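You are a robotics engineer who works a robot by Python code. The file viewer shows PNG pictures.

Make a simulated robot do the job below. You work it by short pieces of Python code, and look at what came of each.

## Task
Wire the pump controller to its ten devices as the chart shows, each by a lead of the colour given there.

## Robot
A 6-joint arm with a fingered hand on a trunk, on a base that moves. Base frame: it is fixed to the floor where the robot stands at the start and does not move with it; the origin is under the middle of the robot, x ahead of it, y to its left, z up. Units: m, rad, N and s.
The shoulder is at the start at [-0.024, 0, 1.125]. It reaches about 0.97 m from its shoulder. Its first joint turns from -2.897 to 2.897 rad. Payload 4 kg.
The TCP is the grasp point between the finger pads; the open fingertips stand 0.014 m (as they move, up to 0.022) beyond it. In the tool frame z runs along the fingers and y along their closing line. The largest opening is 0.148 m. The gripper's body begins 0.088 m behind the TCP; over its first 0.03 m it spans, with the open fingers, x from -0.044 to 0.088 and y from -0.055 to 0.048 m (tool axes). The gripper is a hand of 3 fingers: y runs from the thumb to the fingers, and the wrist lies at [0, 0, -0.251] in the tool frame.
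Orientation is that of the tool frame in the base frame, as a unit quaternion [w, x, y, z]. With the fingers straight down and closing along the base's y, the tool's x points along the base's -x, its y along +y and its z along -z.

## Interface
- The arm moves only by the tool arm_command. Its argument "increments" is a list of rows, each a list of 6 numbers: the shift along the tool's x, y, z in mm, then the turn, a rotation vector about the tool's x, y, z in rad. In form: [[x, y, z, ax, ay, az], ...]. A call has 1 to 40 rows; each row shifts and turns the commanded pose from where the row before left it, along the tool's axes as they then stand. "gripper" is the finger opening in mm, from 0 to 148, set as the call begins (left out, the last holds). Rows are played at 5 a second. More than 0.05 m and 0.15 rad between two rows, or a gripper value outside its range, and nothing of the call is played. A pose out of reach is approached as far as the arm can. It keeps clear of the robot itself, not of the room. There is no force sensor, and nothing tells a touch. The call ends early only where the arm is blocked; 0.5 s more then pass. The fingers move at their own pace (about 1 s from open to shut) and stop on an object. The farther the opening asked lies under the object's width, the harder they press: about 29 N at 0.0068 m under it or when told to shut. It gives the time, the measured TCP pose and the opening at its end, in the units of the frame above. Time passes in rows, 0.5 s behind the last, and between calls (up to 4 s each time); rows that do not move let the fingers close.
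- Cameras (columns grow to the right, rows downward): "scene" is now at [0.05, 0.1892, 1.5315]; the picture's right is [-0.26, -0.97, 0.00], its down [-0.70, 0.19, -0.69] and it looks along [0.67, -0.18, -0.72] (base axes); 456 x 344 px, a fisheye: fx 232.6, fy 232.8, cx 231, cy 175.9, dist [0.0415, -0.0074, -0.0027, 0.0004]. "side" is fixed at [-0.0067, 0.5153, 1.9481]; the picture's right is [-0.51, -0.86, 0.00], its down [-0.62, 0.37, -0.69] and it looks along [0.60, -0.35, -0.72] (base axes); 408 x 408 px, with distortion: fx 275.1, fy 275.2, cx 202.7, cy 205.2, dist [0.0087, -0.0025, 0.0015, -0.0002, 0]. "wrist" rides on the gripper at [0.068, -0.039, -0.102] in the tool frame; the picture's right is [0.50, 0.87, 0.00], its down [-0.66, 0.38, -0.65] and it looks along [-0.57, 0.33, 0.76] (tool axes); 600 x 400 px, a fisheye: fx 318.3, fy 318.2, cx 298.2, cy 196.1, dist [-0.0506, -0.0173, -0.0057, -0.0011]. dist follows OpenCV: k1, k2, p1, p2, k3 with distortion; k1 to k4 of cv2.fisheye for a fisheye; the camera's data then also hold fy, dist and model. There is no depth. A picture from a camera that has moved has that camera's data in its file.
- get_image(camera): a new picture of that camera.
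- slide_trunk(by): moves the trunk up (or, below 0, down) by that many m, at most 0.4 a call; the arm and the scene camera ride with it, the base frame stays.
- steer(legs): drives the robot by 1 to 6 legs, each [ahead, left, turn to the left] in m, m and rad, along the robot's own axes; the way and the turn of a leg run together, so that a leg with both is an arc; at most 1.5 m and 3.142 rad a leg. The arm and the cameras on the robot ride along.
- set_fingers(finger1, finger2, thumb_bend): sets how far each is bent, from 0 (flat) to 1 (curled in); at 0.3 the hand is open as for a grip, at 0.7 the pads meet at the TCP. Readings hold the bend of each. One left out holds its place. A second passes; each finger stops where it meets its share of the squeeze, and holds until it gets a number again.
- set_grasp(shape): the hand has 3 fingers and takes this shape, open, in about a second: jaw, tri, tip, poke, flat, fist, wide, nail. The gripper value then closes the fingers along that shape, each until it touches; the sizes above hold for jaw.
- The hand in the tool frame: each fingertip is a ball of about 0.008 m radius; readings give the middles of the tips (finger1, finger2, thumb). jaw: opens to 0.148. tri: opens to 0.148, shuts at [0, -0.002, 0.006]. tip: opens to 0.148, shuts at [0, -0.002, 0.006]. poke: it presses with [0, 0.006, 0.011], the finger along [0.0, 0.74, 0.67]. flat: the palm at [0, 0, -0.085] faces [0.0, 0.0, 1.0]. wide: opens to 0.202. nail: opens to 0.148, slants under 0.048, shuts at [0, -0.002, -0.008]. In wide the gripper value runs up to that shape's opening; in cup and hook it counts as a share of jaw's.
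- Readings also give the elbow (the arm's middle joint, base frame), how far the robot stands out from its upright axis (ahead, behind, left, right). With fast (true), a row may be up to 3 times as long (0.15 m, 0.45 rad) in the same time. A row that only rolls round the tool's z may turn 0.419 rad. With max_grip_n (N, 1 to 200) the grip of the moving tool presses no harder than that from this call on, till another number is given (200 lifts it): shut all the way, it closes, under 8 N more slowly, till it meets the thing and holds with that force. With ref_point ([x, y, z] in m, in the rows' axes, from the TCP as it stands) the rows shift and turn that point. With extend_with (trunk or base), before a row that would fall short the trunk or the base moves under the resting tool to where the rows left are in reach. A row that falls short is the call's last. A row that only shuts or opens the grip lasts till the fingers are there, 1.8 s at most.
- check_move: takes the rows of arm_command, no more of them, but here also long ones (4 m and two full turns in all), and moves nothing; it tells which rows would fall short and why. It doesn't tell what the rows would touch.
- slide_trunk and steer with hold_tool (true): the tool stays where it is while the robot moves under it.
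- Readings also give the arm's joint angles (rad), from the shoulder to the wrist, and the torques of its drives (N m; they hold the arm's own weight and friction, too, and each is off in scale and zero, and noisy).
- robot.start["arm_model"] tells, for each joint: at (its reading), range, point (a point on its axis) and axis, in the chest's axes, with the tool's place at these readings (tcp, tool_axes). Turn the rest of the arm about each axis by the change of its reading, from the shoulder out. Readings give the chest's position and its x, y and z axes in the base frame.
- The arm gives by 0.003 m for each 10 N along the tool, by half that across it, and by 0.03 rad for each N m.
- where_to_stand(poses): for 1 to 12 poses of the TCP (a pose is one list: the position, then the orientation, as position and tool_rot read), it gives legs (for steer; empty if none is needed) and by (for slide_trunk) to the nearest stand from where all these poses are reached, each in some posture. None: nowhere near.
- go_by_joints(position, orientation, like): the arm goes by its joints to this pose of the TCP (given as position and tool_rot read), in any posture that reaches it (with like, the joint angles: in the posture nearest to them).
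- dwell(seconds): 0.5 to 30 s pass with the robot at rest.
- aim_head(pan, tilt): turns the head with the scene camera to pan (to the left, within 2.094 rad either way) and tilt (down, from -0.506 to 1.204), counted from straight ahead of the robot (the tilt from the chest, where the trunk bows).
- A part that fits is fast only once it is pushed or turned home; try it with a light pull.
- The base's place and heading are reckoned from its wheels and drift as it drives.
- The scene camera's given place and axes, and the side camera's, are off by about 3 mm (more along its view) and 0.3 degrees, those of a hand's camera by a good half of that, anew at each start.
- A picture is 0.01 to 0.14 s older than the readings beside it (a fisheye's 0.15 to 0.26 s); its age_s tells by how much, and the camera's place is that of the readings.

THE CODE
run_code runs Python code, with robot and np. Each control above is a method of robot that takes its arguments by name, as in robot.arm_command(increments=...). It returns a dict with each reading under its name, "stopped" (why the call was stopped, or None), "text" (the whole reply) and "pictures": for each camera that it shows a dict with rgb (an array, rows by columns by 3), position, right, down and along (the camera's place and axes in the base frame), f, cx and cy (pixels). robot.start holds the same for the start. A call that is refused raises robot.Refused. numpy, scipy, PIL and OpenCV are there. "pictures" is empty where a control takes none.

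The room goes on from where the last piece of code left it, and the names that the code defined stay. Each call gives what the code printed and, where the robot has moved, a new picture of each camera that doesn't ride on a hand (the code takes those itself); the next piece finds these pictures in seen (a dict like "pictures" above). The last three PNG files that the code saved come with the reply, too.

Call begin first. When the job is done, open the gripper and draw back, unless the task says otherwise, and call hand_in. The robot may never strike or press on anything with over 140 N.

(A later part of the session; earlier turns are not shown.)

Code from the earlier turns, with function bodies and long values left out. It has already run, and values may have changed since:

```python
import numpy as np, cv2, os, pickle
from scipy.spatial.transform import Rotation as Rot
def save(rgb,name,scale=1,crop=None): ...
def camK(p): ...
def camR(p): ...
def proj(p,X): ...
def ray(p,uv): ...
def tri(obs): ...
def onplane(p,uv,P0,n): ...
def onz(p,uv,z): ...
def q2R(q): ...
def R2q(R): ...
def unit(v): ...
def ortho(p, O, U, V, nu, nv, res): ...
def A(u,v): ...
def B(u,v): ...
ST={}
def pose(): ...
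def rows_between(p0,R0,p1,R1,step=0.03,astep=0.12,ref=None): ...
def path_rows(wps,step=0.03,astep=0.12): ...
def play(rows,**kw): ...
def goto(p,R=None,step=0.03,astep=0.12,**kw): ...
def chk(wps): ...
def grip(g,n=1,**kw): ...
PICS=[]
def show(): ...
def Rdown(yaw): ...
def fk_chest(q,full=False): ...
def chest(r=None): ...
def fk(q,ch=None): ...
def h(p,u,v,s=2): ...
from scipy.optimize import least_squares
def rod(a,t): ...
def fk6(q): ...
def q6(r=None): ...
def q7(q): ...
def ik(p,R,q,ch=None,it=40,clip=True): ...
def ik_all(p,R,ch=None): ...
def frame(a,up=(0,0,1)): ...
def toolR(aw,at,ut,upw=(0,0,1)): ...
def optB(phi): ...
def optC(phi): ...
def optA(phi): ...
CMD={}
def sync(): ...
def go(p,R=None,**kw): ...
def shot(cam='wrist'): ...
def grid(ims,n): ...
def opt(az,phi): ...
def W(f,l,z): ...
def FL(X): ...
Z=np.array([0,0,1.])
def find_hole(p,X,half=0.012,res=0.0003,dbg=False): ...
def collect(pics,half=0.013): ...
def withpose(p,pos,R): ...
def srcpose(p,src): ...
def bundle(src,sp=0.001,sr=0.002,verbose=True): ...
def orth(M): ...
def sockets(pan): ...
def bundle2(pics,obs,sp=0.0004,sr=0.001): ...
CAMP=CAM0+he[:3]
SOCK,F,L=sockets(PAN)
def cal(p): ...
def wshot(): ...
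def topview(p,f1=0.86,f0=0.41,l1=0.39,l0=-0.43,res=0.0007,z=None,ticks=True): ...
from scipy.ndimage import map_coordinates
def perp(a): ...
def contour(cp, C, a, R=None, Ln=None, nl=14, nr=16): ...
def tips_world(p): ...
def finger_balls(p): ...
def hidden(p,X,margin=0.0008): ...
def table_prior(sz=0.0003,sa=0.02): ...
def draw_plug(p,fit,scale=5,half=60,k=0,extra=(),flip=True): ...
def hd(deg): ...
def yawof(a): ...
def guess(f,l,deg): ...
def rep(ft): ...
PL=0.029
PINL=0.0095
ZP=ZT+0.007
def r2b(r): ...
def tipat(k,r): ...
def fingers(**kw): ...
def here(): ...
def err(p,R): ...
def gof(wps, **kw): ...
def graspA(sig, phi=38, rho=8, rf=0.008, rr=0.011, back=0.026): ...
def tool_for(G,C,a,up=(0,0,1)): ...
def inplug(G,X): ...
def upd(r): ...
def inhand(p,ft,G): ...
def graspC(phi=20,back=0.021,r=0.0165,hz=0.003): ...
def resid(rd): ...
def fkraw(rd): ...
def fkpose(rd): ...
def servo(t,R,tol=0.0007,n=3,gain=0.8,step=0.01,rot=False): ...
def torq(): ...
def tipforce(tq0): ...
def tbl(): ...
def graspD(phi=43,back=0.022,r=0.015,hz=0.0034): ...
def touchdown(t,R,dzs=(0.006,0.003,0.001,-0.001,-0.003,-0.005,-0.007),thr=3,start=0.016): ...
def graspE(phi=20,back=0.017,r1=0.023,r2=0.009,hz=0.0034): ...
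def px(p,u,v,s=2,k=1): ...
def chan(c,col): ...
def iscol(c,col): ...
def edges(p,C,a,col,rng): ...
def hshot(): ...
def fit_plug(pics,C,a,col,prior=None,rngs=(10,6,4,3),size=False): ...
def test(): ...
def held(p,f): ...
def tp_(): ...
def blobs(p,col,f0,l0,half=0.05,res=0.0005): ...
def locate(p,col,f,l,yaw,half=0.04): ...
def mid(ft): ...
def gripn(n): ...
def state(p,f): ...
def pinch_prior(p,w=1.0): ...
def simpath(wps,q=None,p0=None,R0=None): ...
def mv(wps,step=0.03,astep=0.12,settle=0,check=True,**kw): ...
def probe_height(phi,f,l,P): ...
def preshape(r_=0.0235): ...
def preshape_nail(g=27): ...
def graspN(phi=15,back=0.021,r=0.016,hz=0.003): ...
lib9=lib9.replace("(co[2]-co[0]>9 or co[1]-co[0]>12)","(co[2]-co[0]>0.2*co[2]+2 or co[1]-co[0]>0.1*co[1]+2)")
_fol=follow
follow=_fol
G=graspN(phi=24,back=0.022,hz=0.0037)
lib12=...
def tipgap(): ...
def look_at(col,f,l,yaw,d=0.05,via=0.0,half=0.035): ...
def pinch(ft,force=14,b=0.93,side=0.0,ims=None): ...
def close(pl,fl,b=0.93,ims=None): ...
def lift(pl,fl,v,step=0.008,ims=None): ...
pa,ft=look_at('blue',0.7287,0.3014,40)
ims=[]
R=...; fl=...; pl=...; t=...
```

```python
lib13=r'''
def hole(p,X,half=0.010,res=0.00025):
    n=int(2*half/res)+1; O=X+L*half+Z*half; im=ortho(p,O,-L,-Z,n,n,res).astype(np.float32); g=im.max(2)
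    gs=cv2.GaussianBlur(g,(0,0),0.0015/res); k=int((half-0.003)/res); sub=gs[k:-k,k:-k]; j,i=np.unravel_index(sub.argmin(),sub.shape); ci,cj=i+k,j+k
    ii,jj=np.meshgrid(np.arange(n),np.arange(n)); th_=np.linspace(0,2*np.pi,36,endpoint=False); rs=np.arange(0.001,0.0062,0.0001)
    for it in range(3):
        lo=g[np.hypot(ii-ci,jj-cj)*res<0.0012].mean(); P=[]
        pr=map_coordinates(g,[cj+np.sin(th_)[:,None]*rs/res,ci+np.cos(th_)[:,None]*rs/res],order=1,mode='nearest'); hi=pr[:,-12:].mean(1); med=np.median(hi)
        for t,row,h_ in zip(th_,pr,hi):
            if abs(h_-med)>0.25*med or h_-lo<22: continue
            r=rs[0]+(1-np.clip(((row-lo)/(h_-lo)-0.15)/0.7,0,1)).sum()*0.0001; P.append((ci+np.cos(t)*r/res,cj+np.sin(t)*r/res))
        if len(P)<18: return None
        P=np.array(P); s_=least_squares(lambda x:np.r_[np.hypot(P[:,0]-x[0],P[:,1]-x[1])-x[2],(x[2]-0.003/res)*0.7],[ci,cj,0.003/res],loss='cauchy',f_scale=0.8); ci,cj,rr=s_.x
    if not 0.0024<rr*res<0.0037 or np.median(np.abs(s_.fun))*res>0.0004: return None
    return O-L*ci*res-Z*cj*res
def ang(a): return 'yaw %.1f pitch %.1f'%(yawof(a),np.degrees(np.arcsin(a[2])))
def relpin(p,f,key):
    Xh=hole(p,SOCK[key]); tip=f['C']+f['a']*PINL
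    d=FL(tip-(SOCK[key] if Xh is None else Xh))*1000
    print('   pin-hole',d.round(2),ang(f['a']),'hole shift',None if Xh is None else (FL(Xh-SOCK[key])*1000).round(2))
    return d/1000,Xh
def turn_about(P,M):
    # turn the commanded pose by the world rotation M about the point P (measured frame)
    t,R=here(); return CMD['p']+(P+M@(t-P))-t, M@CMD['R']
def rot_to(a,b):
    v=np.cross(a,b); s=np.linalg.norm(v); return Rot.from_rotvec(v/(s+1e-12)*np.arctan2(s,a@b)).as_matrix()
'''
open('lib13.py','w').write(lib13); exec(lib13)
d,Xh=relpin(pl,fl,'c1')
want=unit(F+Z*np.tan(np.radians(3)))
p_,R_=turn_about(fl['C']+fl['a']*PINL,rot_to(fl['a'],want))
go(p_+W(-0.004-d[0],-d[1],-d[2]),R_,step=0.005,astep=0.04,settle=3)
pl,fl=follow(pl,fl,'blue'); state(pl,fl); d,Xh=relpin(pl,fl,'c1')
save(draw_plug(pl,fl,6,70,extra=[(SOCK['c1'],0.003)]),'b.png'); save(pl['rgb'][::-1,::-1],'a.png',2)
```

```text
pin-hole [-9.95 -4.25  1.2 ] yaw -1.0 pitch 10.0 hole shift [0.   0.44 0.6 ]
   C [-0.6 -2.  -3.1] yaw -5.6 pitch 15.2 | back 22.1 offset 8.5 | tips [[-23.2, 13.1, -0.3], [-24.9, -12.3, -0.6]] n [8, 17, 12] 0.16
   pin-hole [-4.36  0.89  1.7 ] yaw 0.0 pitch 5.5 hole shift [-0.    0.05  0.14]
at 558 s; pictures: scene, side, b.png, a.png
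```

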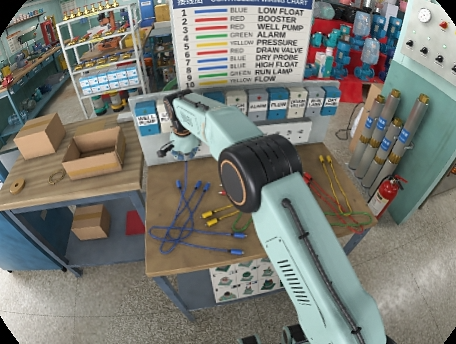

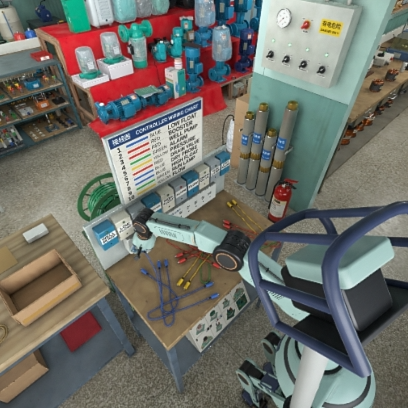

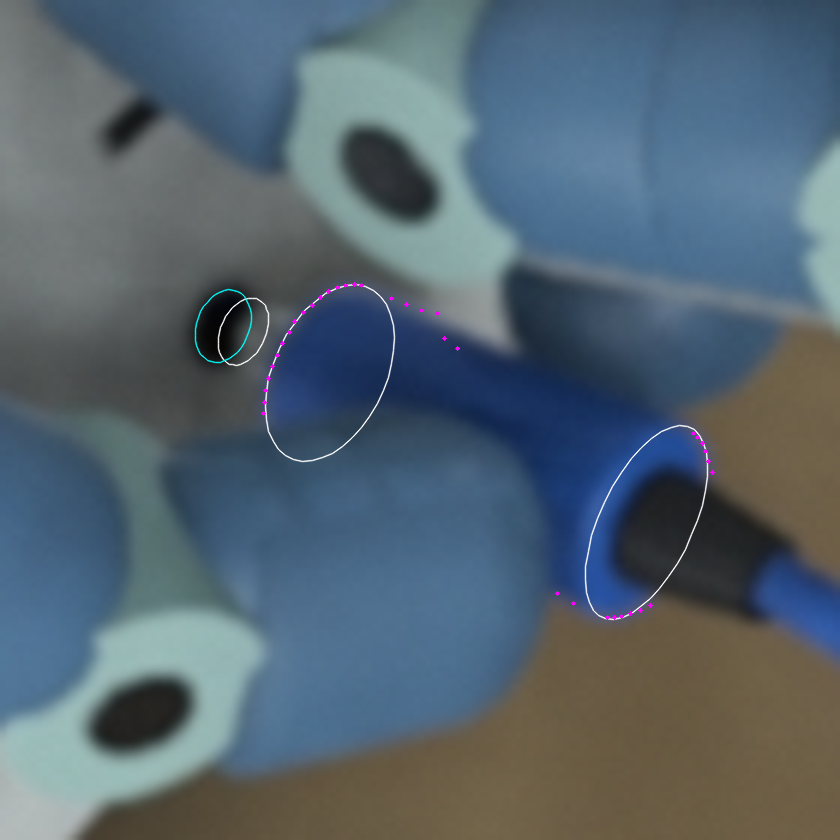

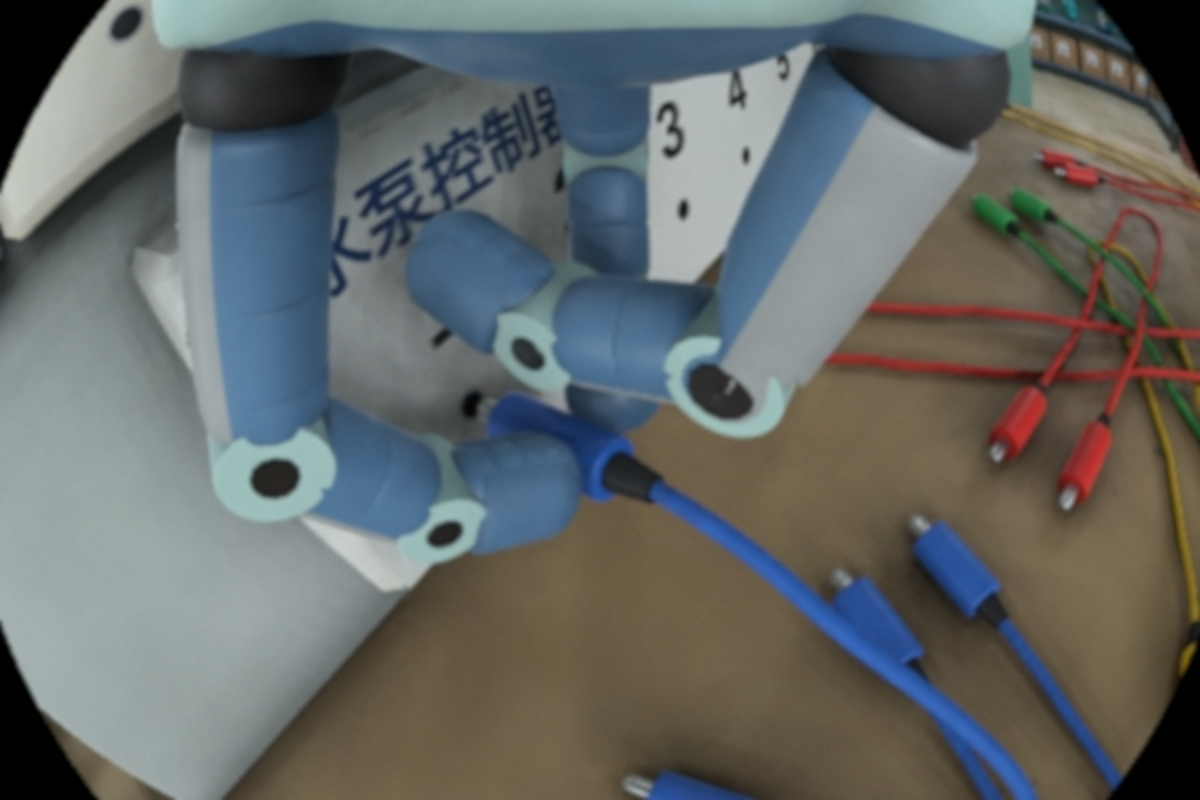

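```python
go(CMD['p']+W(0.0015,-d[1],-d[2]),step=0.005,settle=2); tq0=torq(); ims=[]
pl,fl=follow(pl,fl,'blue'); state(pl,fl); d,Xh=relpin(pl,fl,'c1'); ims.append(draw_plug(pl,fl,4,55,extra=[(SOCK['c1'],0.003)])); t0_=here()[0]; c0_=CMD['p'].copy()
for i in range(5):
    go(CMD['p']+F*0.0015,step=0.005,settle=1); f_=tipforce(tq0); print(i,'cmd',(FL(CMD['p']-c0_)*1000).round(1),'moved',(FL(here()[0]-t0_)*1000).round(1),'force',f_.round(1))
    pl,fl=follow(pl,fl,'blue'); state(pl,fl); d,Xh=relpin(pl,fl,'c1'); ims.append(draw_plug(pl,fl,4,55,extra=[(SOCK['c1'],0.003)]))
    if f_[0]<-5: break
save(grid(ims,3),'a.png')
```

```text
C [-0.4 -2.  -3.1] yaw -5.4 pitch 15.6 | back 22.1 offset 8.6 | tips [[-23.2, 13.1, -0.3], [-24.9, -12.3, -0.6]] n [7, 17, 12] 0.15
   pin-hole [-3.78 -0.02  0.93] yaw 0.1 pitch 5.7 hole shift [ 0.   -0.9  -1.25]
0 cmd [ 1.5 -0.   0. ] moved [2.1 0.3 1. ] force [-0.1 -0.   0.1]
   C [-1.2 -1.9 -1.5] yaw -5.9 pitch 20.6 | back 21.1 offset 8.5 | tips [[-23.2, 13.1, -0.3], [-24.9, -12.3, -0.6]] n [9, 19, 12] 0.16
   pin-hole [-2.37 -0.96  2.61] yaw -0.5 pitch 10.9 hole shift [-0.    0.31  0.73]
1 cmd [ 3. -0.  0.] moved [3.4 0.7 1.1] force [-1.1 -0.4  0.6]
   C [-1.9 -1.6 -0.3] yaw -6.4 pitch 23.8 | back 20.4 offset 8.1 | tips [[-23.2, 13.1, -0.3], [-24.9, -12.3, -0.6]] n [6, 17, 12] 0.29
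   pin-hole [-1.62 -0.55  3.89] yaw -1.1 pitch 14.0 hole shift [0.   0.46 1.3 ]
2 cmd [ 4.5 -0.   0. ] moved [ 4.2  1.2 -0.6] force [-0.1  0.  -0. ]
   C [-2.1 -1.6 -0.1] yaw -6.5 pitch 24.1 | back 20.2 offset 7.9 | tips [[-23.2, 13.1, -0.3], [-24.9, -12.3, -0.6]] n [8, 20, 12] 0.22
   pin-hole [-0.96  0.33  3.72] yaw -1.3 pitch 14.2 hole shift None
3 cmd [ 6. -0.  0.] moved [ 5.9  1.8 -1.1] force [-1.8 -0.1 -1.4]
   C [-2.1 -1.6 -0.2] yaw -6.7 pitch 23.7 | back 20.6 offset 7.8 | tips [[-23.2, 13.1, -0.3], [-25.3, -12.2, -1.2]] n [6, 17, 12] 0.19
   pin-hole [0.75 0.95 3.04] yaw -1.4 pitch 13.8 hole shift None
4 cmd [ 7.5 -0.   0. ] moved [ 7.6  0.6 -1. ] force [-3.3 -0.4 -1. ]
   C [-3.6 -1.9 -0.5] yaw -7.5 pitch 27.0 | back 19.7 offset 9.2 | tips [[-24.7, 13.1, -0.7], [-26.8, -12.1, 0.2]] n [10, 17, 12] 0.22
   pin-hole [ 0.81 -0.95  3.77] yaw -2.5 pitch 17.3 hole shift None
at 561 s; pictures: scene, side, a.png
```

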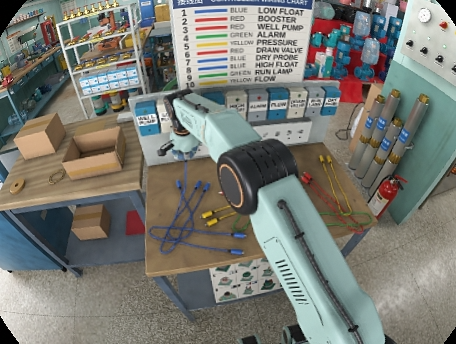

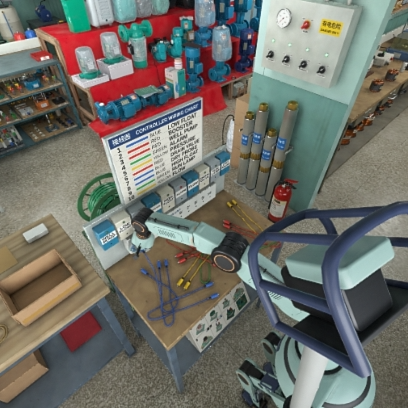

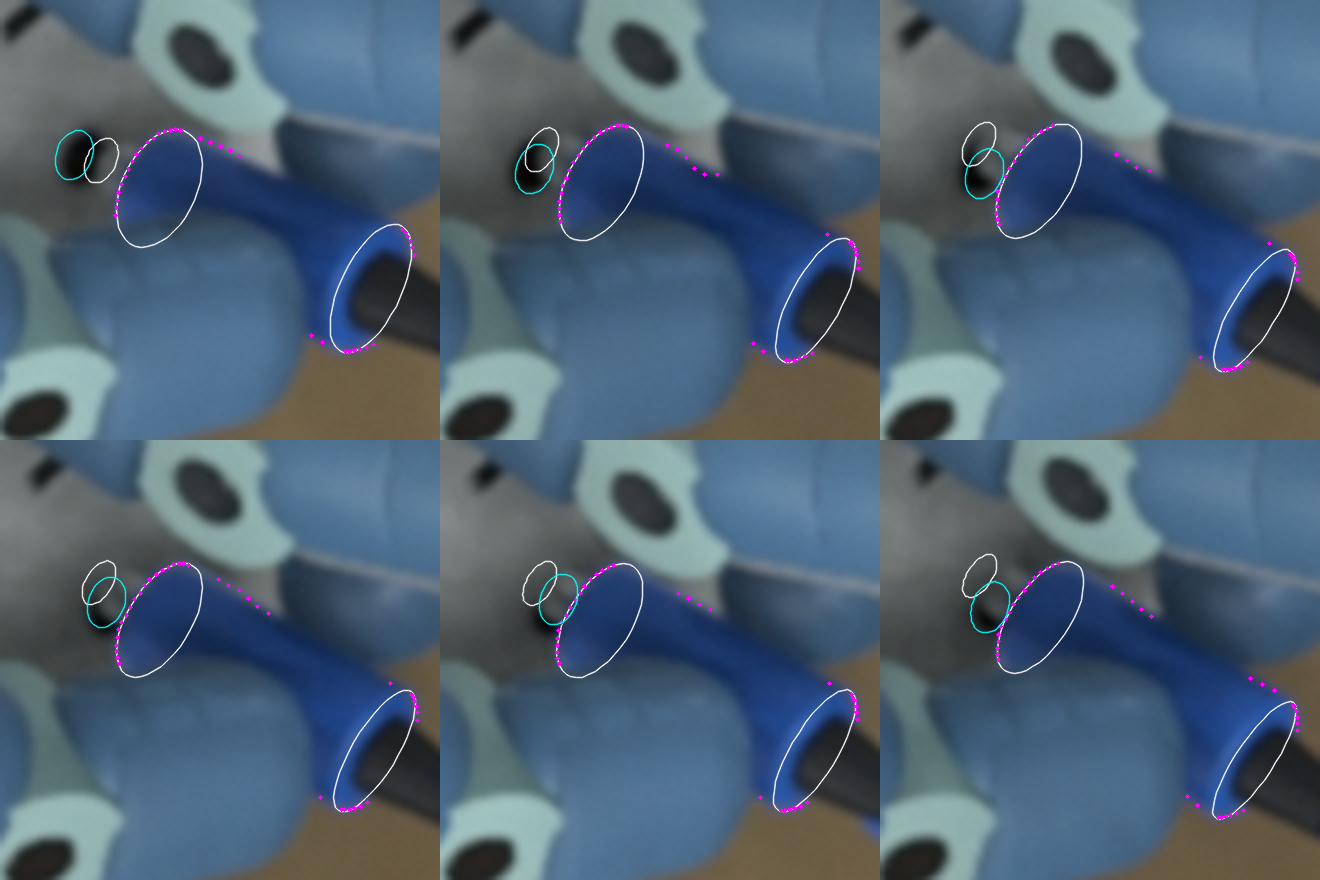

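```python
ims=[]
def look(key,keep=True):
    global pl,fl
    pl,fl=follow(pl,fl,fl['col']); state(pl,fl); d,Xh=relpin(pl,fl,key)
    if keep: ims.append(draw_plug(pl,fl,4,55,extra=[(SOCK[key] if Xh is None else Xh,0.003)]))
    return d,Xh
go(CMD['p']-F*0.007,step=0.003,settle=2); d,Xh=look('c1')
go(CMD['p']+W(0,-d[1],-d[2]),step=0.003,settle=2); d,Xh=look('c1')
go(CMD['p']+W(0.0015,-d[1]*.7,-d[2]*.7),step=0.003,settle=2); d,Xh=look('c1'); tq0=torq()
for i in range(3):
    go(CMD['p']+F*0.002,step=0.005,settle=1); f_=tipforce(tq0); print(i,'force',f_.round(1)); look('c1')
    if f_[0]<-3: break
save(grid(ims,3),'a.png')
```

```text
C [-3.9 -2.7 -0.4] yaw -10.7 pitch 27.3 | back 19.4 offset 8.2 | tips [[-23.5, 12.8, -0.7], [-26.9, -12.1, -1.5]] n [8, 15, 12] 0.24
   pin-hole [-5.32 -1.25  4.62] yaw -5.8 pitch 17.6 hole shift [ 0.    0.16 -0.07]
   C [-3.8 -2.7 -0.6] yaw -10.6 pitch 26.9 | back 19.5 offset 8.3 | tips [[-23.5, 12.8, -0.7], [-26.9, -12.1, -1.5]] n [8, 16, 12] 0.25
   pin-hole [-5.9  -0.12  0.26] yaw -5.7 pitch 17.2 hole shift [-0.    0.53 -0.46]
   C [-3.8 -2.8 -0.6] yaw -10.9 pitch 26.8 | back 19.5 offset 8.2 | tips [[-23.5, 12.8, -0.7], [-26.9, -12.1, -1.5]] n [8, 15, 12] 0.23
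   pin-hole [-4.64 -0.21 -0.68] yaw -6.1 pitch 17.1 hole shift [-0.   -0.54 -0.52]
0 force [-0.8  0.1 -0. ]
   C [-3.7 -2.8 -0.7] yaw -10.8 pitch 26.5 | back 19.6 offset 8.3 | tips [[-23.5, 12.8, -0.7], [-26.9, -12.1, -1.5]] n [9, 17, 12] 0.26
   pin-hole [-2.75 -0.4  -1.46] yaw -5.9 pitch 16.7 hole shift [-0.    0.22 -0.42]
1 force [-1.  -0.1 -0.1]
   C [-4.1 -2.8 -0.1] yaw -10.5 pitch 28.9 | back 19.2 offset 8.2 | tips [[-23.5, 12.8, -0.7], [-26.9, -12.1, -1.5]] n [8, 15, 12] 0.20
   pin-hole [-1.19 -0.42 -0.27] yaw -5.8 pitch 19.1 hole shift [ 0.   -0.79  0.49]
2 force [-1.8  0.3 -0.7]
   C [-4.8 -2.2  0.8] yaw -10.5 pitch 30.6 | back 18.1 offset 8.0 | tips [[-23.5, 12.8, -0.7], [-26.4, -11.7, -0.1]] n [8, 17, 12] 0.19
   pin-hole [0.27 0.33 2.58] yaw -5.7 pitch 20.9 hole shift None
at 566 s; pictures: scene, side, a.png
```

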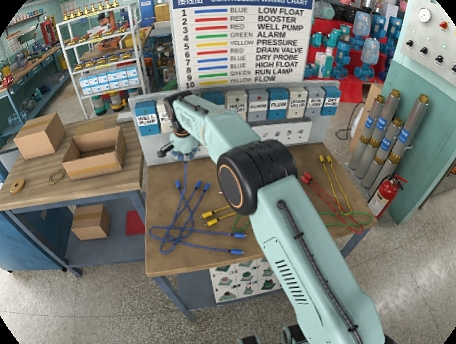

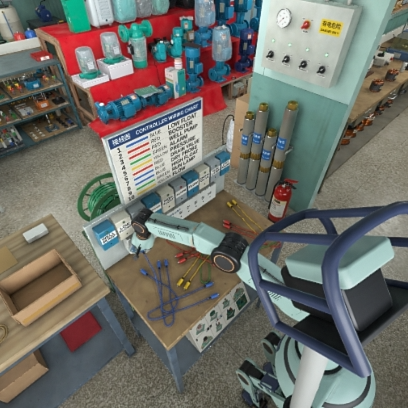

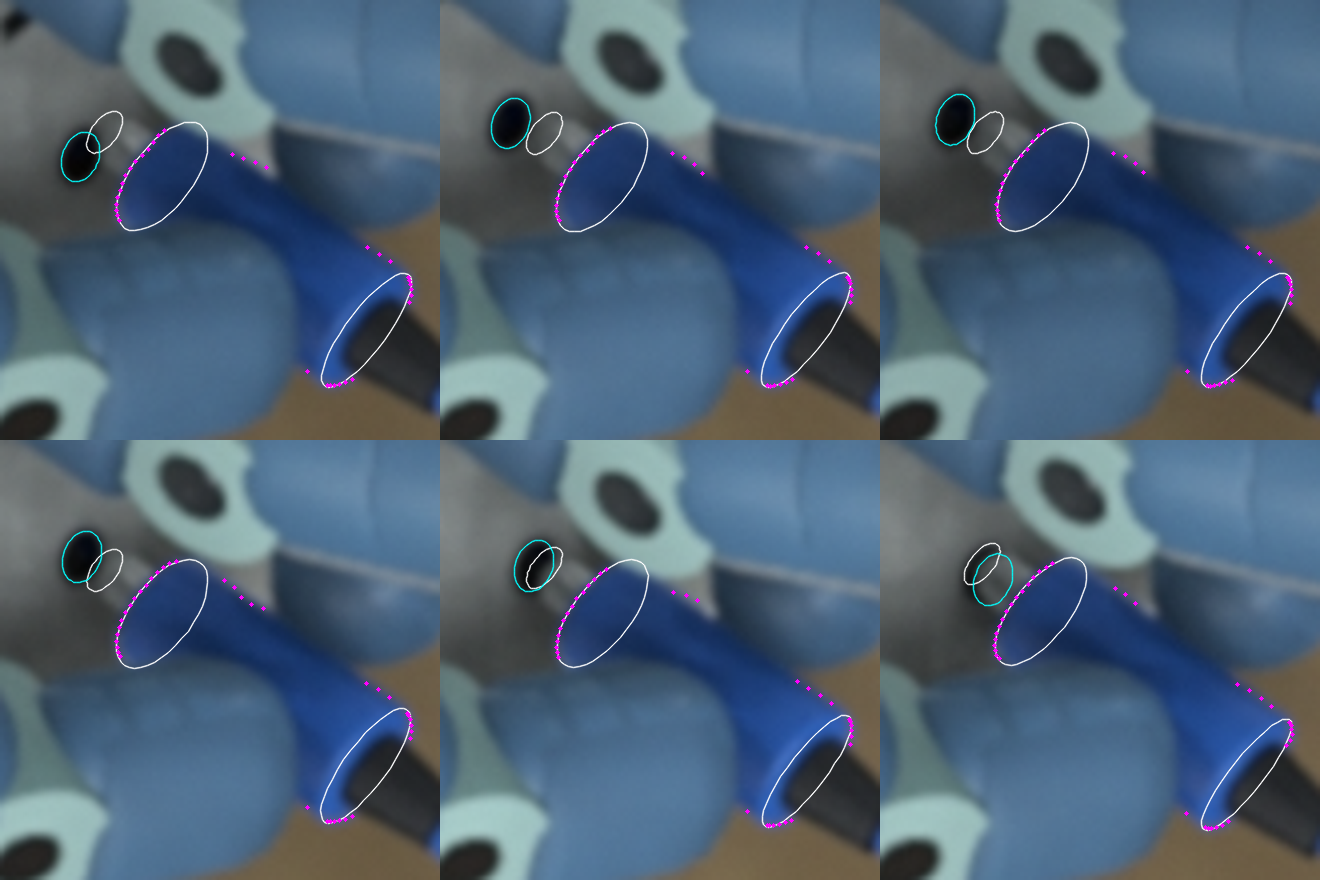

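```python
ims=[]
def pivot_pt(p,f):
    m=tips_world(p)[:2].mean(0); return f['C']+f['a']*((m-f['C'])@f['a'])
tip=fl['C']+fl['a']*PINL; Pv=pivot_pt(pl,fl); Lr=np.linalg.norm(Pv-tip); a0=fl['a'].copy()
t_,R_=here(); c0=CMD['p'].copy(); Rc0=CMD['R'].copy(); print(Lr,np.degrees(np.arccos(-R_[2,2])))
for k in (0.25,0.5,0.75,1.0):
    a_=unit(a0*(1-k)+F*k); Pn=tip-a_*Lr+F*0.001*k
    M=Rot.from_rotvec(-L*np.radians(10)*k).as_matrix()
    go(c0+(Pn+M@(t_-Pv))-t_,M@Rc0,step=0.003,astep=0.03,settle=1); print(k,'force',tipforce(tq0).round(1)); look('c1')
save(grid(ims,2),'a.png')
```

```text
0.027593601223284008 14.290296875615661
0.25 force [-1.4  0.6  0.2]
   C [-3.5 -1.5 -2. ] yaw -6.8 pitch 23.7 | back 18.5 offset 8.5 | tips [[-23.5, 12.8, -0.7], [-24.5, -12.0, -1.2]] n [11, 18, 12] 0.17
   pin-hole [0.51 0.52 1.22] yaw -1.6 pitch 16.5 hole shift None
0.5 force [-3.2 -0.7  0.8]
   C [-2.7 -1.3 -4. ] yaw -5.7 pitch 18.2 | back 19.5 offset 10.3 | tips [[-23.5, 13.8, -0.1], [-25.6, -12.8, 0.6]] n [13, 16, 12] 0.21
   pin-hole [0.92 0.62 1.15] yaw -0.1 pitch 13.5 hole shift None
0.75 force [-3.4 -0.8  1.5]
   C [-2.5 -1.  -6.4] yaw -5.9 pitch 9.0 | back 20.9 offset 9.4 | tips [[-23.5, 13.8, -0.1], [-25.6, -11.4, -0.4]] n [12, 13, 12] 0.11
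   pin-hole [0.61 0.03 1.54] yaw -0.2 pitch 6.7 hole shift None
1.0 force [-3.5 -0.6  2.3]
   C [-2.3 -1.1 -8.4] yaw -5.7 pitch 3.8 | back 22.0 offset 9.2 | tips [[-23.9, 13.2, -0.7], [-25.6, -11.4, -0.4]] n [12, 11, 12] 0.17
   pin-hole [ 0.86  0.84 -2.67] yaw 0.1 pitch 4.0 hole shift [-0.   -0.83  4.35]
at 569 s; pictures: scene, side, a.png
```

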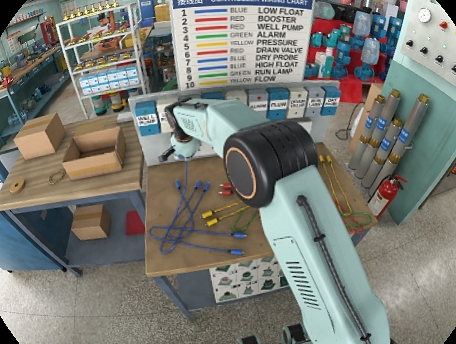

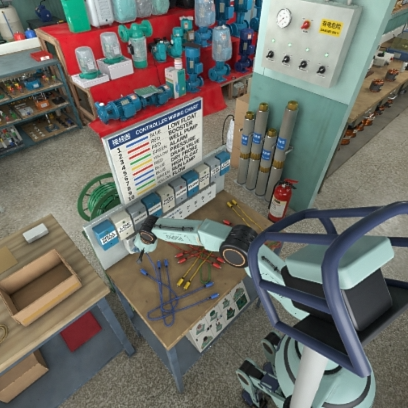

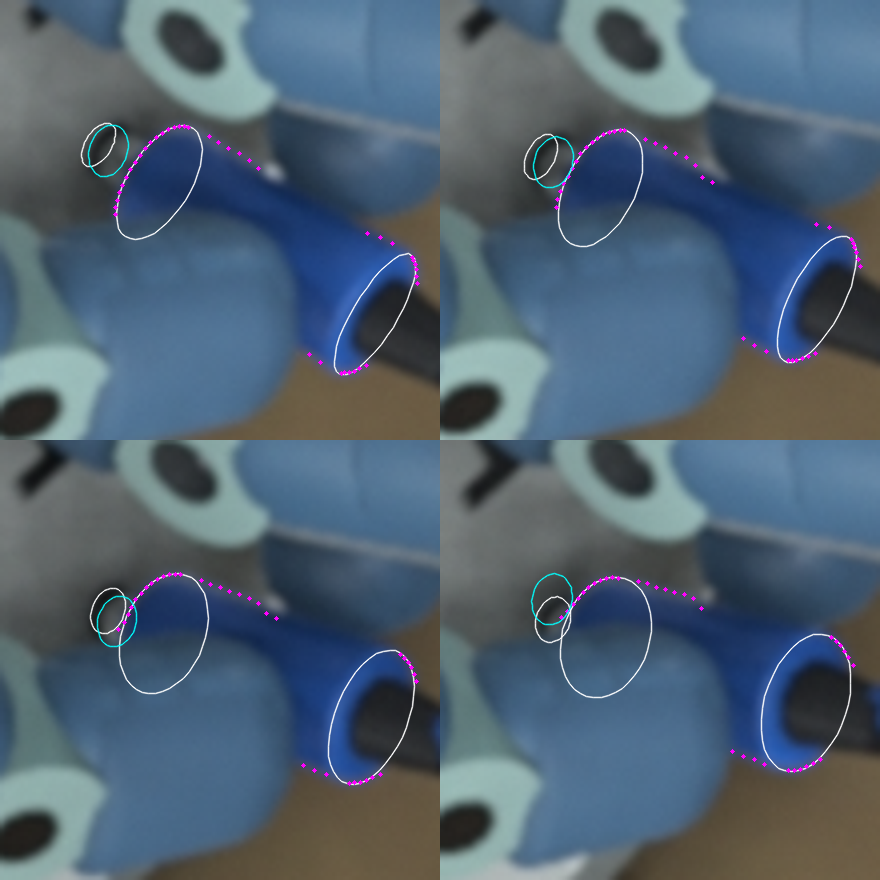

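```python
ims=[]; t0_=here()[0]; c0_=CMD['p'].copy()
go(CMD['p']+Z*0.0008)
for i in range(6):
    go(CMD['p']+F*0.0018,step=0.005,settle=1); f_=tipforce(tq0); print(i,'cmd',(FL(CMD['p']-c0_)*1000).round(1),'moved',(FL(here()[0]-t0_)*1000).round(1),'force',f_.round(1))
    look('c1')
    if f_[0]<-11 or tipgap()<0.02: break
save(grid(ims,3),'a.png')
```

```text
0 cmd [1.8 0.  0.8] moved [ 1.8 -1.2  1.2] force [-6.5 -1.   2.8]
   C [ -2.8  -0.6 -10.1] yaw -4.3 pitch -0.2 | back 22.4 offset 9.6 | tips [[-23.9, 13.2, -0.7], [-26.3, -11.2, -0.1]] n [13, 8, 11] 0.24
   pin-hole [ 2.12 -0.5   0.46] yaw 1.5 pitch 0.1 hole shift None
1 cmd [3.6 0.  0.8] moved [ 4.  -0.7  1.2] force [-1.9 -0.7  1.9]
   C [-2.2 -1.3 -2. ] yaw -6.2 pitch -4.8 | back 23.9 offset 2.0 | tips [[-25.0, 7.7, 2.5], [-26.5, -5.4, 1.5]] n [0, 0, 0] 9.00
   pin-hole [ 4.83 -0.89  7.81] yaw -0.5 pitch -4.5 hole shift None
at 572 s; pictures: scene, side, a.png
```

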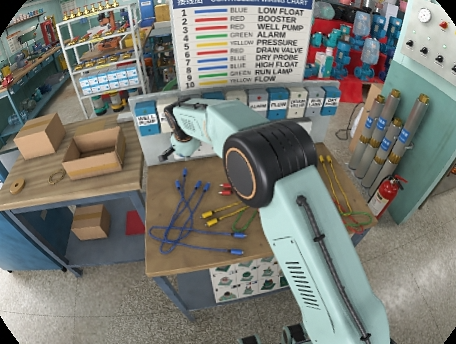

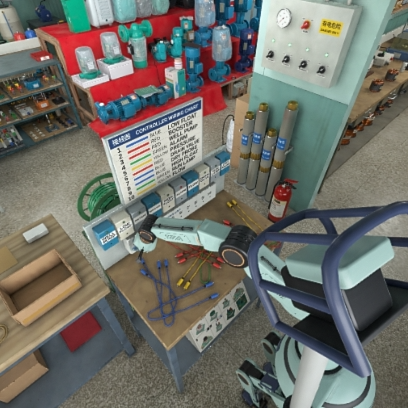

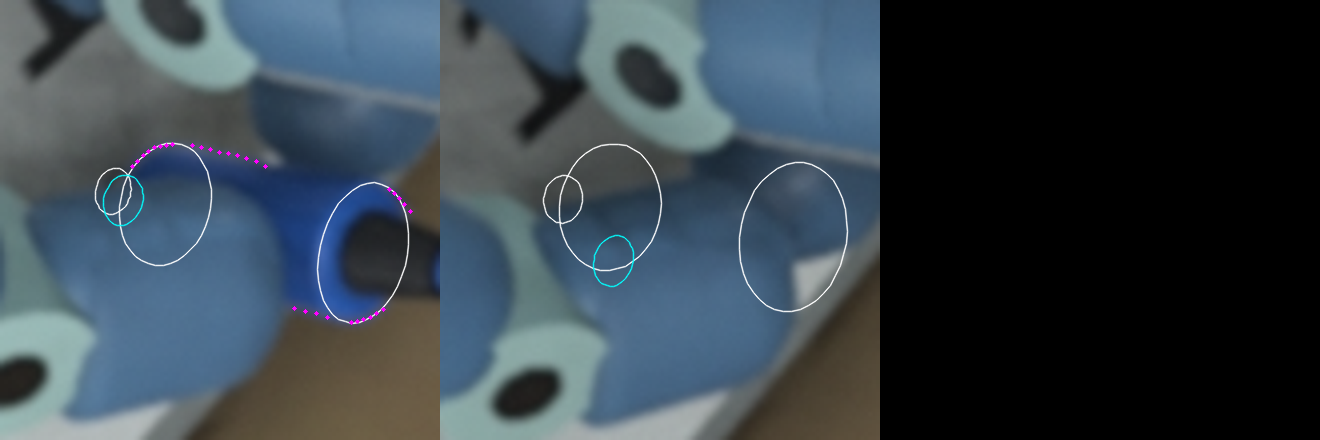

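```python
go(CMD['p']-F*0.04); go(CMD['p']-F*0.06+Z*0.04)
preshape_nail(28)
go(W(0.66,0.2,0.97),toolR(F,*optC(5)),settle=3)
pa=wshot(); save(pa['rgb'][::-1,::-1],'a.png',2); save(topview(pa,0.88,0.45,0.38,-0.05,0.0005),'b.png')
```

```text
([(22.2, -7.8), (22.3, -8.6), (-25.4, -36.6)], [0.68, 0.67, 0.99])
at 584 s; pictures: scene, side, a.png, b.png
```

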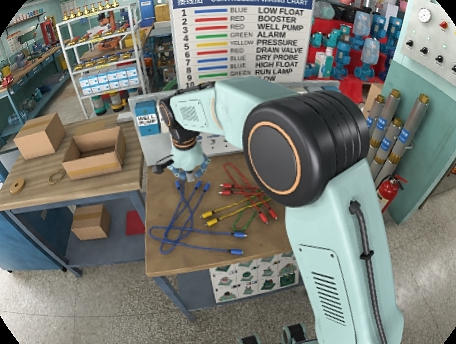

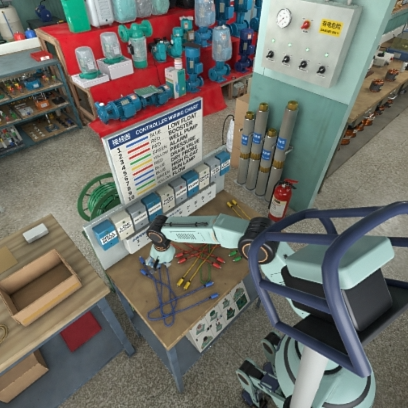

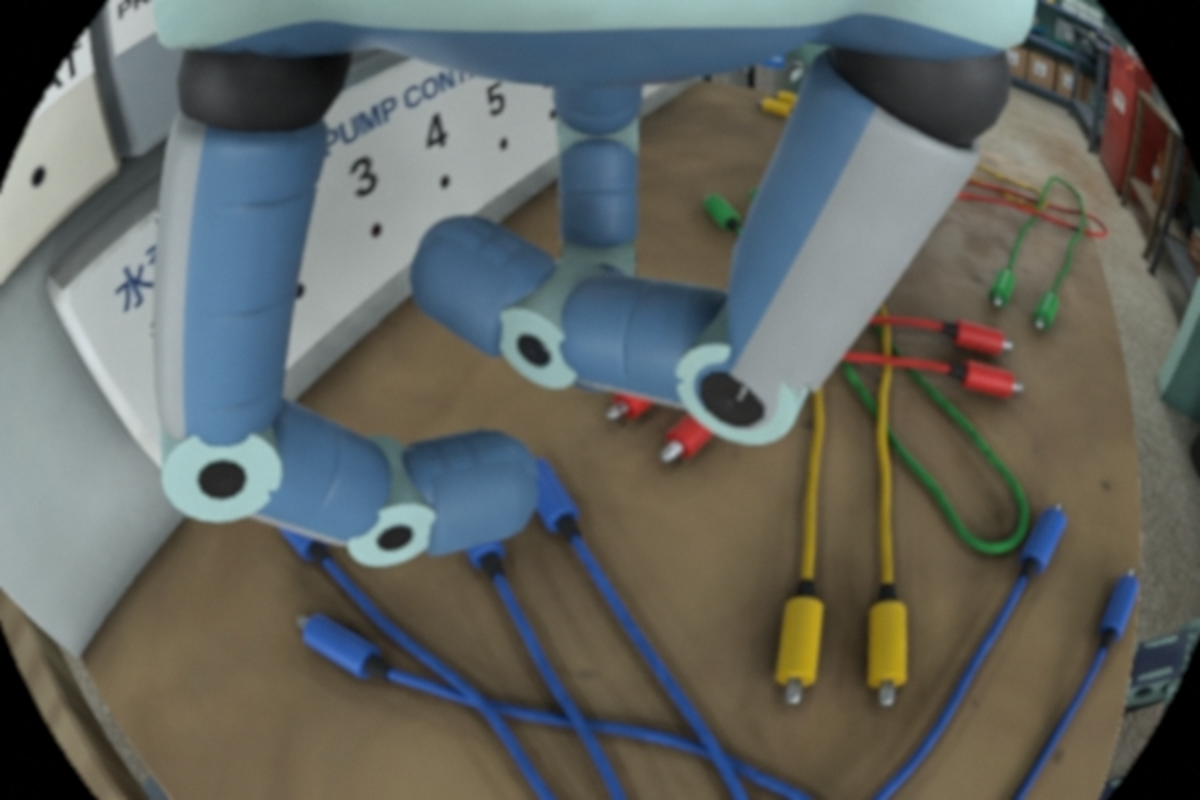

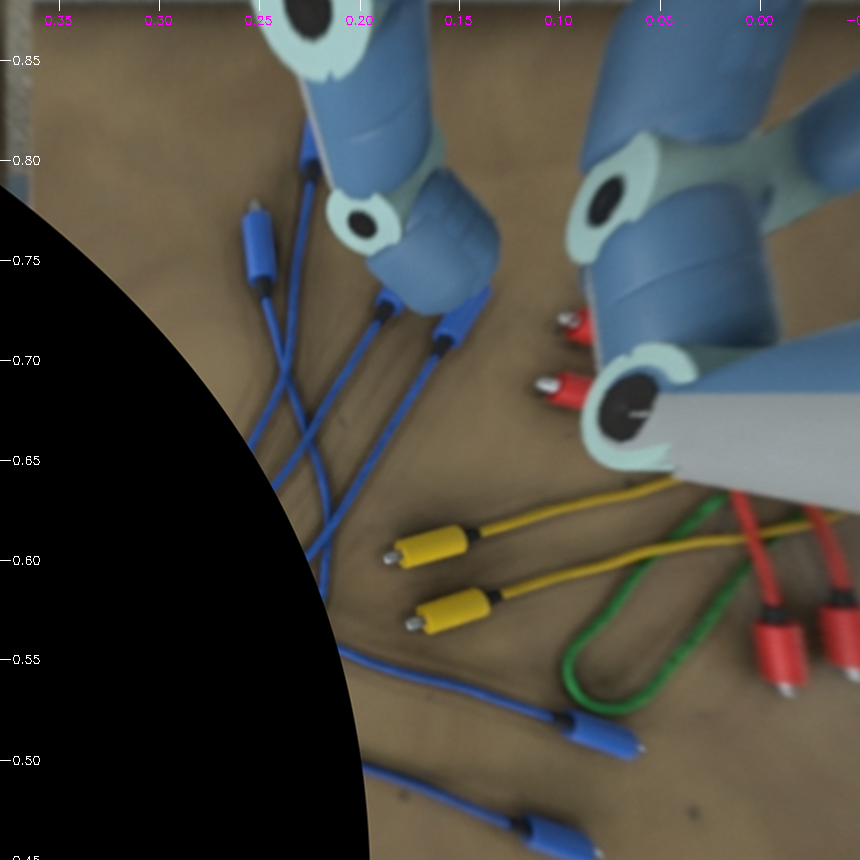

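```python
lib14=r'''
MOD=dict(R=0.007,L=0.030,rho=0.0012,rb=0.0038,re=0.0026,Lr=0.009)
def features(cp,C,a,M):
    e1,e2=perp(a); v=cp-C; vs=v@a; vr=v-vs*a; d=np.linalg.norm(vr); a0=np.arctan2(vr@e2,vr@e1); da=np.arccos(min(1,M['R']/d)); pts=[]
    for sg in(1,-1):
        for s in np.linspace(0.04,0.96,18): pts.append((s,a0+sg*da,0))
    for s,facing,k in((0,vs>0,1),(1,vs<-M['L'],2)):
        for t in (np.linspace(a0+da,a0+2*np.pi-da,22)[1:-1] if facing else np.linspace(a0-da,a0+da,22)[1:-1]): pts.append((s,t,k))
    if vs<-M['L']-0.02:
        k=(M['rb']-M['re'])/M['Lr']; dc=np.arccos(np.clip((M['rb']+k*(vs+M['L']))/d,-1,1))
        for sg in(1,-1):
            for s in np.linspace(0.1,0.8,7): pts.append((s,a0+sg*dc,3))
        for t in np.linspace(a0-dc*0.8,a0+dc*0.8,9): pts.append((0,t,4))
    pts=np.array(pts); return pts[:,0],np.cos(pts[:,1:2])*e1+np.sin(pts[:,1:2])*e2,pts[:,2].astype(int)
def fpos(C,a,s,rad,kind,M):
    b=kind<3; ax=np.where(b,M['rho']+s*(M['L']-2*M['rho']),M['L']+s*M['Lr']); r=np.where(b,M['R']-M['rho'],M['rb']+s*(M['re']-M['rb']))
    return C-ax[:,None]*a+rad*r[:,None]
def edges2(p,C,a,col,rng,M):
    cp=p['position']; s,rad,kind=features(cp,C,a,M); X=fpos(C,a,s,rad,kind,M); k=(M['rb']-M['re'])/M['Lr']
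    tan=np.where((kind==0)[:,None],a,np.where((kind==3)[:,None],a+rad*k,np.cross(a,rad)))
    uv=proj(p,X); t=proj(p,X+tan*1e-4)-uv; n=np.c_[t[:,1],-t[:,0]]; n/=np.linalg.norm(n,axis=1)[:,None]+1e-12
    cen=np.where((kind<3)[:,None],proj(p,C-a*M['L']/2),proj(p,C-a*(M['L']+M['Lr']*0.4))); n*=np.sign(((uv-cen)*n).sum(1))[:,None]
    U=X-cp; D=np.linalg.norm(U,axis=1); U=U/D[:,None]
    # offset of the rounded edge, along the outward normal
    r1=ray(p,uv+n); N=r1-U; N-=(N*U).sum(1)[:,None]*U; N/=np.linalg.norm(N,axis=1)[:,None]; N*=(kind<3)[:,None]
    X=X+N*M['rho']; uv=proj(p,X)
    ds=np.arange(-rng-6,rng+6.01,0.25); P=uv[:,None]+ds[None,:,None]*n[:,None]
    if 'g32' not in p: p['g32']=cv2.GaussianBlur(p['rgb'].astype(np.float32),(0,0),0.6)
    prof=np.stack([map_coordinates(p['g32'][...,c],[P[...,1],P[...,0]],order=1,mode='nearest') for c in range(3)],-1)
    occ=np.zeros(len(X),bool)
    for sa,ra in [(-M['L']-k*0.002,0.0048 if k<6 else 0.0036) for k in range(0,14)]+[(k*0.002,0.0040) for k in range(1,6)]:
        c=C+a*sa; ss=U@(c-cp); occ|=(np.linalg.norm(cp+U*ss[:,None]-c,axis=1)<ra)&((kind==2)&(sa<0)|(kind==1)&(sa>0)&((ss<D+0.001)|(col=='blue')))
    near=np.zeros(len(X),bool)
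    for k,(c,r) in enumerate(finger_balls(p)):
        if p.get('held') and k//9==1: continue
        ss=U@(c-cp); near|=(np.linalg.norm(cp+U*ss[:,None]-c,axis=1)<r+0.008)&(ss<D+0.004)
    ok=~occ&(uv[:,0]>8)&(uv[:,0]<592)&(uv[:,1]>8)&(uv[:,1]<392); off=np.zeros(len(s)); ins=iscol(prof,col); S=chan(prof,col); V=prof.max(-1); sat=V-prof.min(-1)
    dark=(V<85)&(sat<16)
    for i in range(len(s)):
        if not ok[i]: continue
        if kind[i]<3:
            m=ins[i]; tr=[j-2 for j in range(18,len(ds)-19) if m[j] and not m[j+1] and m[j-12:j].all() and not m[j+3:j+13].any()]
        else:
            m=dark[i]; tr=[j+4 for j in range(14,len(ds)-23) if m[j] and not m[j+1] and m[j-6:j].all() and not m[j+3:j+13].any()]
        if not tr: ok[i]=False; continue
        j=min(tr,key=lambda j:abs(ds[j]))
        for it in range(3):
            j=int(np.clip(j,17,len(ds)-18)); li=prof[i,j-16:j-10].mean(0); lo=prof[i,j+11:j+17].mean(0)
            w=li-WO[0]*lo*(li@lo)/(lo@lo+1e-9) if kind[i]<3 else li-lo
            g=(prof[i,j-10:j+11]-lo)@w/((li-lo)@w+1e-9); e=ds[j-10]-0.125+np.clip((g-0.15)/0.7,0,1).sum()*0.25; j=int(round((e-ds[0])/0.25))
        if kind[i]<3:
            if chan(li,col)-chan(lo,col)<(4 if col=='blue' else 12): ok[i]=False
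            if near[i] and (lo[2]-lo[0]>0.2*lo[2]+2 or lo[1]-lo[0]>0.1*lo[1]+2): ok[i]=False
        else:
            if np.linalg.norm(li-lo)<30 or li.max()>85: ok[i]=False
            if kind[i]==4 and not iscol(lo,col): ok[i]=False
        off[i]=e
    return dict(s=s[ok],rad=rad[ok],n=n[ok],N=N[ok],uv=(uv+off[:,None]*n)[ok],kind=kind[ok])
WO=[0.9]
def resid2(p,e,C,a,Rr,M):
    if not len(e['s']): return np.zeros(0)
    return ((proj(p,fpos(C,a,e['s'],e['rad']@Rr.T,e['kind'],M)+e['N']*M['rho'])-e['uv'])*e['n']).sum(1)
def fit_plug(pics,C,a,col,prior=None,rngs=(10,6,4,3),M=None):
    if isinstance(pics,dict): pics=[pics]
    M=M or MOD; C=np.array(C,float); a=unit(a)
    for rng in rngs:
        E=[edges2(p,C,a,col,rng,M) for p in pics]; e1,e2=perp(a); ne=sum(len(e['s']) for e in E)
        def un(x):
            Rr=Rot.from_rotvec(e1*x[3]*30+e2*x[4]*30).as_matrix(); an=Rr@a; return C-a*PL/2+x[:3]+an*PL/2,an,Rr
        raw=lambda x: np.concatenate([resid2(p,e,*un(x),M) for p,e in zip(pics,E)])
        sc=2.0 if rng>=7 else 0.6
        def f(x):
            r=raw(x); r=np.sign(r)*sc*np.sqrt(np.log1p((r/sc)**2))/0.5
            return np.concatenate([r,x/0.01]+([prior(*un(x)[:2])] if prior else []))
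        s_=least_squares(f,np.zeros(5),x_scale=0.001); C,a,_=un(s_.x)
    r=raw(s_.x)
    return dict(C=C,a=a,n=ne,med=float(np.median(np.abs(r))) if ne else 9,E=E,size=np.zeros(0),col=col,kinds=[int(sum((e['kind']==k).sum() for e in E)) for k in range(5)])
'''
open('lib14.py','w').write(lib14); exec(lib14)
# stored pictures with a free plug on the table
def tp(p): t_,R_=fkpose(p['rd']); return FL(t_)
cands=[(33,'blue',(0.7259,0.295,8)),(44,'blue',(0.731,0.2883,1))]
print([(p['id'],round(p['rd']['time_s']),tp(p).round(3).tolist()) for p in PICS[45:] if p['cam']=='wrist' and tp(p)[2]<0.92][:60])
```

```text
[(45, 164, [0.715, 0.289, 0.871]), (46, 164, [0.714, 0.291, 0.866]), (47, 165, [0.714, 0.291, 0.862]), (48, 166, [0.715, 0.29, 0.861]), (49, 166, [0.716, 0.29, 0.86]), (50, 167, [0.715, 0.289, 0.861]), (51, 168, [0.715, 0.29, 0.861]), (52, 169, [0.716, 0.29, 0.864]), (53, 170, [0.714, 0.29, 0.866]), (54, 171, [0.714, 0.289, 0.889]), (55, 174, [0.714, 0.289, 0.888]), (59, 200, [0.719, 0.307, 0.905]), (60, 213, [0.726, 0.308, 0.901]), (61, 224, [0.727, 0.306, 0.901]), (62, 225, [0.727, 0.306, 0.901]), (63, 230, [0.727, 0.305, 0.87]), (64, 231, [0.725, 0.304, 0.868]), (65, 232, [0.726, 0.305, 0.874]), (66, 234, [0.725, 0.305, 0.897]), (67, 242, [0.72, 0.296, 0.891]), (68, 246, [0.729, 0.303, 0.861]), (69, 246, [0.728, 0.305, 0.866]), (70, 248, [0.729, 0.303, 0.869]), (71, 250, [0.729, 0.302, 0.891]), (72, 253, [0.726, 0.31, 0.896]), (73, 259, [0.724, 0.304, 0.861]), (74, 260, [0.725, 0.303, 0.863]), (75, 261, [0.725, 0.304, 0.863]), (76, 262, [0.725, 0.303, 0.864]), (77, 263, [0.725, 0.303, 0.868]), (78, 265, [0.725, 0.303, 0.893]), (80, 279, [0.711, 0.3, 0.863]), (81, 280, [0.711, 0.299, 0.864]), (82, 282, [0.712, 0.299, 0.872]), (83, 283, [0.712, 0.3, 0.901]), (100, 366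, [0.696, 0.303, 0.898]), (101, 371, [0.708, 0.295, 0.86]), (102, 373, [0.708, 0.295, 0.86]), (103, 374, [0.708, 0.296, 0.861]), (104, 376, [0.708, 0.296, 0.867]), (105, 378, [0.708, 0.295, 0.898]), (107, 403, [0.465, -0.015, 0.848]), (108, 412, [0.466, -0.015, 0.846]), (109, 460, [0.706, 0.296, 0.882]), (110, 468, [0.707, 0.294, 0.847]), (111, 469, [0.707, 0.294, 0.848]), (112, 470, [0.707, 0.294, 0.847]), (113, 471, [0.707, 0.295, 0.854]), (114, 472, [0.707, 0.295, 0.883]), (116, 505, [0.709, 0.29, 0.873]), (117, 511, [0.707, 0.294, 0.848]), (118, 512, [0.707, 0.294, 0.847]), (119, 513, [0.707, 0.294, 0.854]), (120, 514, [0.707, 0.294, 0.883]), (122, 518, [0.707, 0.295, 0.864]), (123, 520, [0.707, 0.295, 0.864]), (126, 541, [0.705, 0.297, 0.868]), (127, 543, [0.679, 0.289, 0.873]), (128, 548, [0.719, 0.293, 0.848]), (129, 550, [0.72, 0.293, 0.849])]
at 584 s; pictures: none, as the robot has not moved
```

```python
SET=[(44,(0.7308,0.2884,1.8)),(47,(0.7308,0.2884,1.8)),(60,(0.7323,0.3065,10)),(63,(0.7328,0.3067,10)),(67,(0.7365,0.3125,16)),(68,(0.7365,0.3125,16)),(72,(0.736,0.306,12.6)),(73,(0.736,0.306,12.6)),(74,(0.736,0.306,12.6)),
     (100,(0.7223,0.3007,17.5)),(101,(0.7223,0.3007,17.5)),(110,(0.7188,0.2973,14.4)),(111,(0.7188,0.2973,14.4)),(117,(0.7188,0.2973,14.4)),(127,(0.7271,0.3007,44.5)),(128,(0.7271,0.3007,44.5))]
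CP=[]
for pid,g in SET:
    p=cal(PICS[pid]); p['held']=tp(p)[2]<0.871; CP.append((p,g))
def calib(CP,M,cols=None):
    fits=[fit_plug(p,*guess(*g),(cols[i] if cols else 'blue'),prior=table_prior(0.0007,0.02),M=M) for i,(p,g) in enumerate(CP)]; ks=list(M); pr=table_prior(0.0007,0.015)
    def f(x):
        Mx={k:M[k]+x[i] for i,k in enumerate(ks)}; out=[x[:6]/np.array([0.001,0.002,0.001,0.001,0.001,0.0001])]
        for n,((p,g),ft_) in enumerate(zip(CP,fits)):
            y=x[6+5*n:11+5*n]; e1,e2=perp(ft_['a']); Rr=Rot.from_rotvec(e1*y[3]*30+e2*y[4]*30).as_matrix(); a=Rr@ft_['a']; C=ft_['C']+y[:3]
            r=resid2(p,ft_['E'][0],C,a,Rr,Mx); out+=[np.sign(r)*0.5*np.sqrt(np.log1p((r/0.5)**2))/0.5,pr(C,a)]
        return np.concatenate(out)
    s_=least_squares(f,np.zeros(6+5*len(CP)),x_scale=0.001); return {k:M[k]+s_.x[i] for i,k in enumerate(ks)}
for wo in (0.9,0.0):
    WO[0]=wo; M=dict(MOD)
    for it in range(2): M=calib(CP,M)
    print(wo,{k:round(v*1000,2) for k,v in M.items()})
    o=[]
    for p,g in CP:
        f0=fit_plug(p,*guess(*g),'blue',M=M); o.append((((f0['C']-f0['a']*0.015)[2]-ZP)*1000,np.degrees(f0['a'][2]),f0['med']))
    print(np.array(o).T.round(2))
    if wo==0.9: M09=M
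    else: M00=M
```

```text
0.9 {'R': np.float64(6.96), 'L': np.float64(30.0), 'rho': np.float64(0.47), 'rb': np.float64(4.1), 're': np.float64(3.56), 'Lr': np.float64(9.0)}
[[ 1.03 -0.47 -0.03  0.42  1.79 -0.38  0.57  0.81  0.14 -0.83 -0.19 -0.65 -0.87  0.07  0.31 -1.31]
 [-0.86 -0.33 -0.27  0.15 -1.04 -0.51 -0.2  -0.39 -0.07 -0.59 -0.51  0.31  0.39  0.46 -1.87  0.13]
 [ 0.07  0.15  0.07  0.18  0.07  0.17  0.11  0.14  0.13  0.05  0.1   0.08  0.1   0.1   0.16  0.13]]
0.0 {'R': np.float64(6.98), 'L': np.float64(30.13), 'rho': np.float64(0.29), 'rb': np.float64(4.08), 're': np.float64(3.65), 'Lr': np.float64(9.0)}
[[-0.11 -0.25  1.    0.21  1.99 -0.6  -0.26  1.06  0.35 -2.19  0.   -0.08 -0.21  0.53  1.4   0.32]
 [-0.49 -0.32  0.62 -0.27  0.02 -0.84 -0.13 -0.3   0.61  0.29 -0.65 -0.1  -0.18  0.22 -1.7  -0.37]
 [ 0.12  0.18  0.17  0.29  0.15  0.18  0.13  0.21  0.2   0.25  0.14  0.19  0.16  0.17  0.24  0.19]]
at 584 s; pictures: none, as the robot has not moved
```

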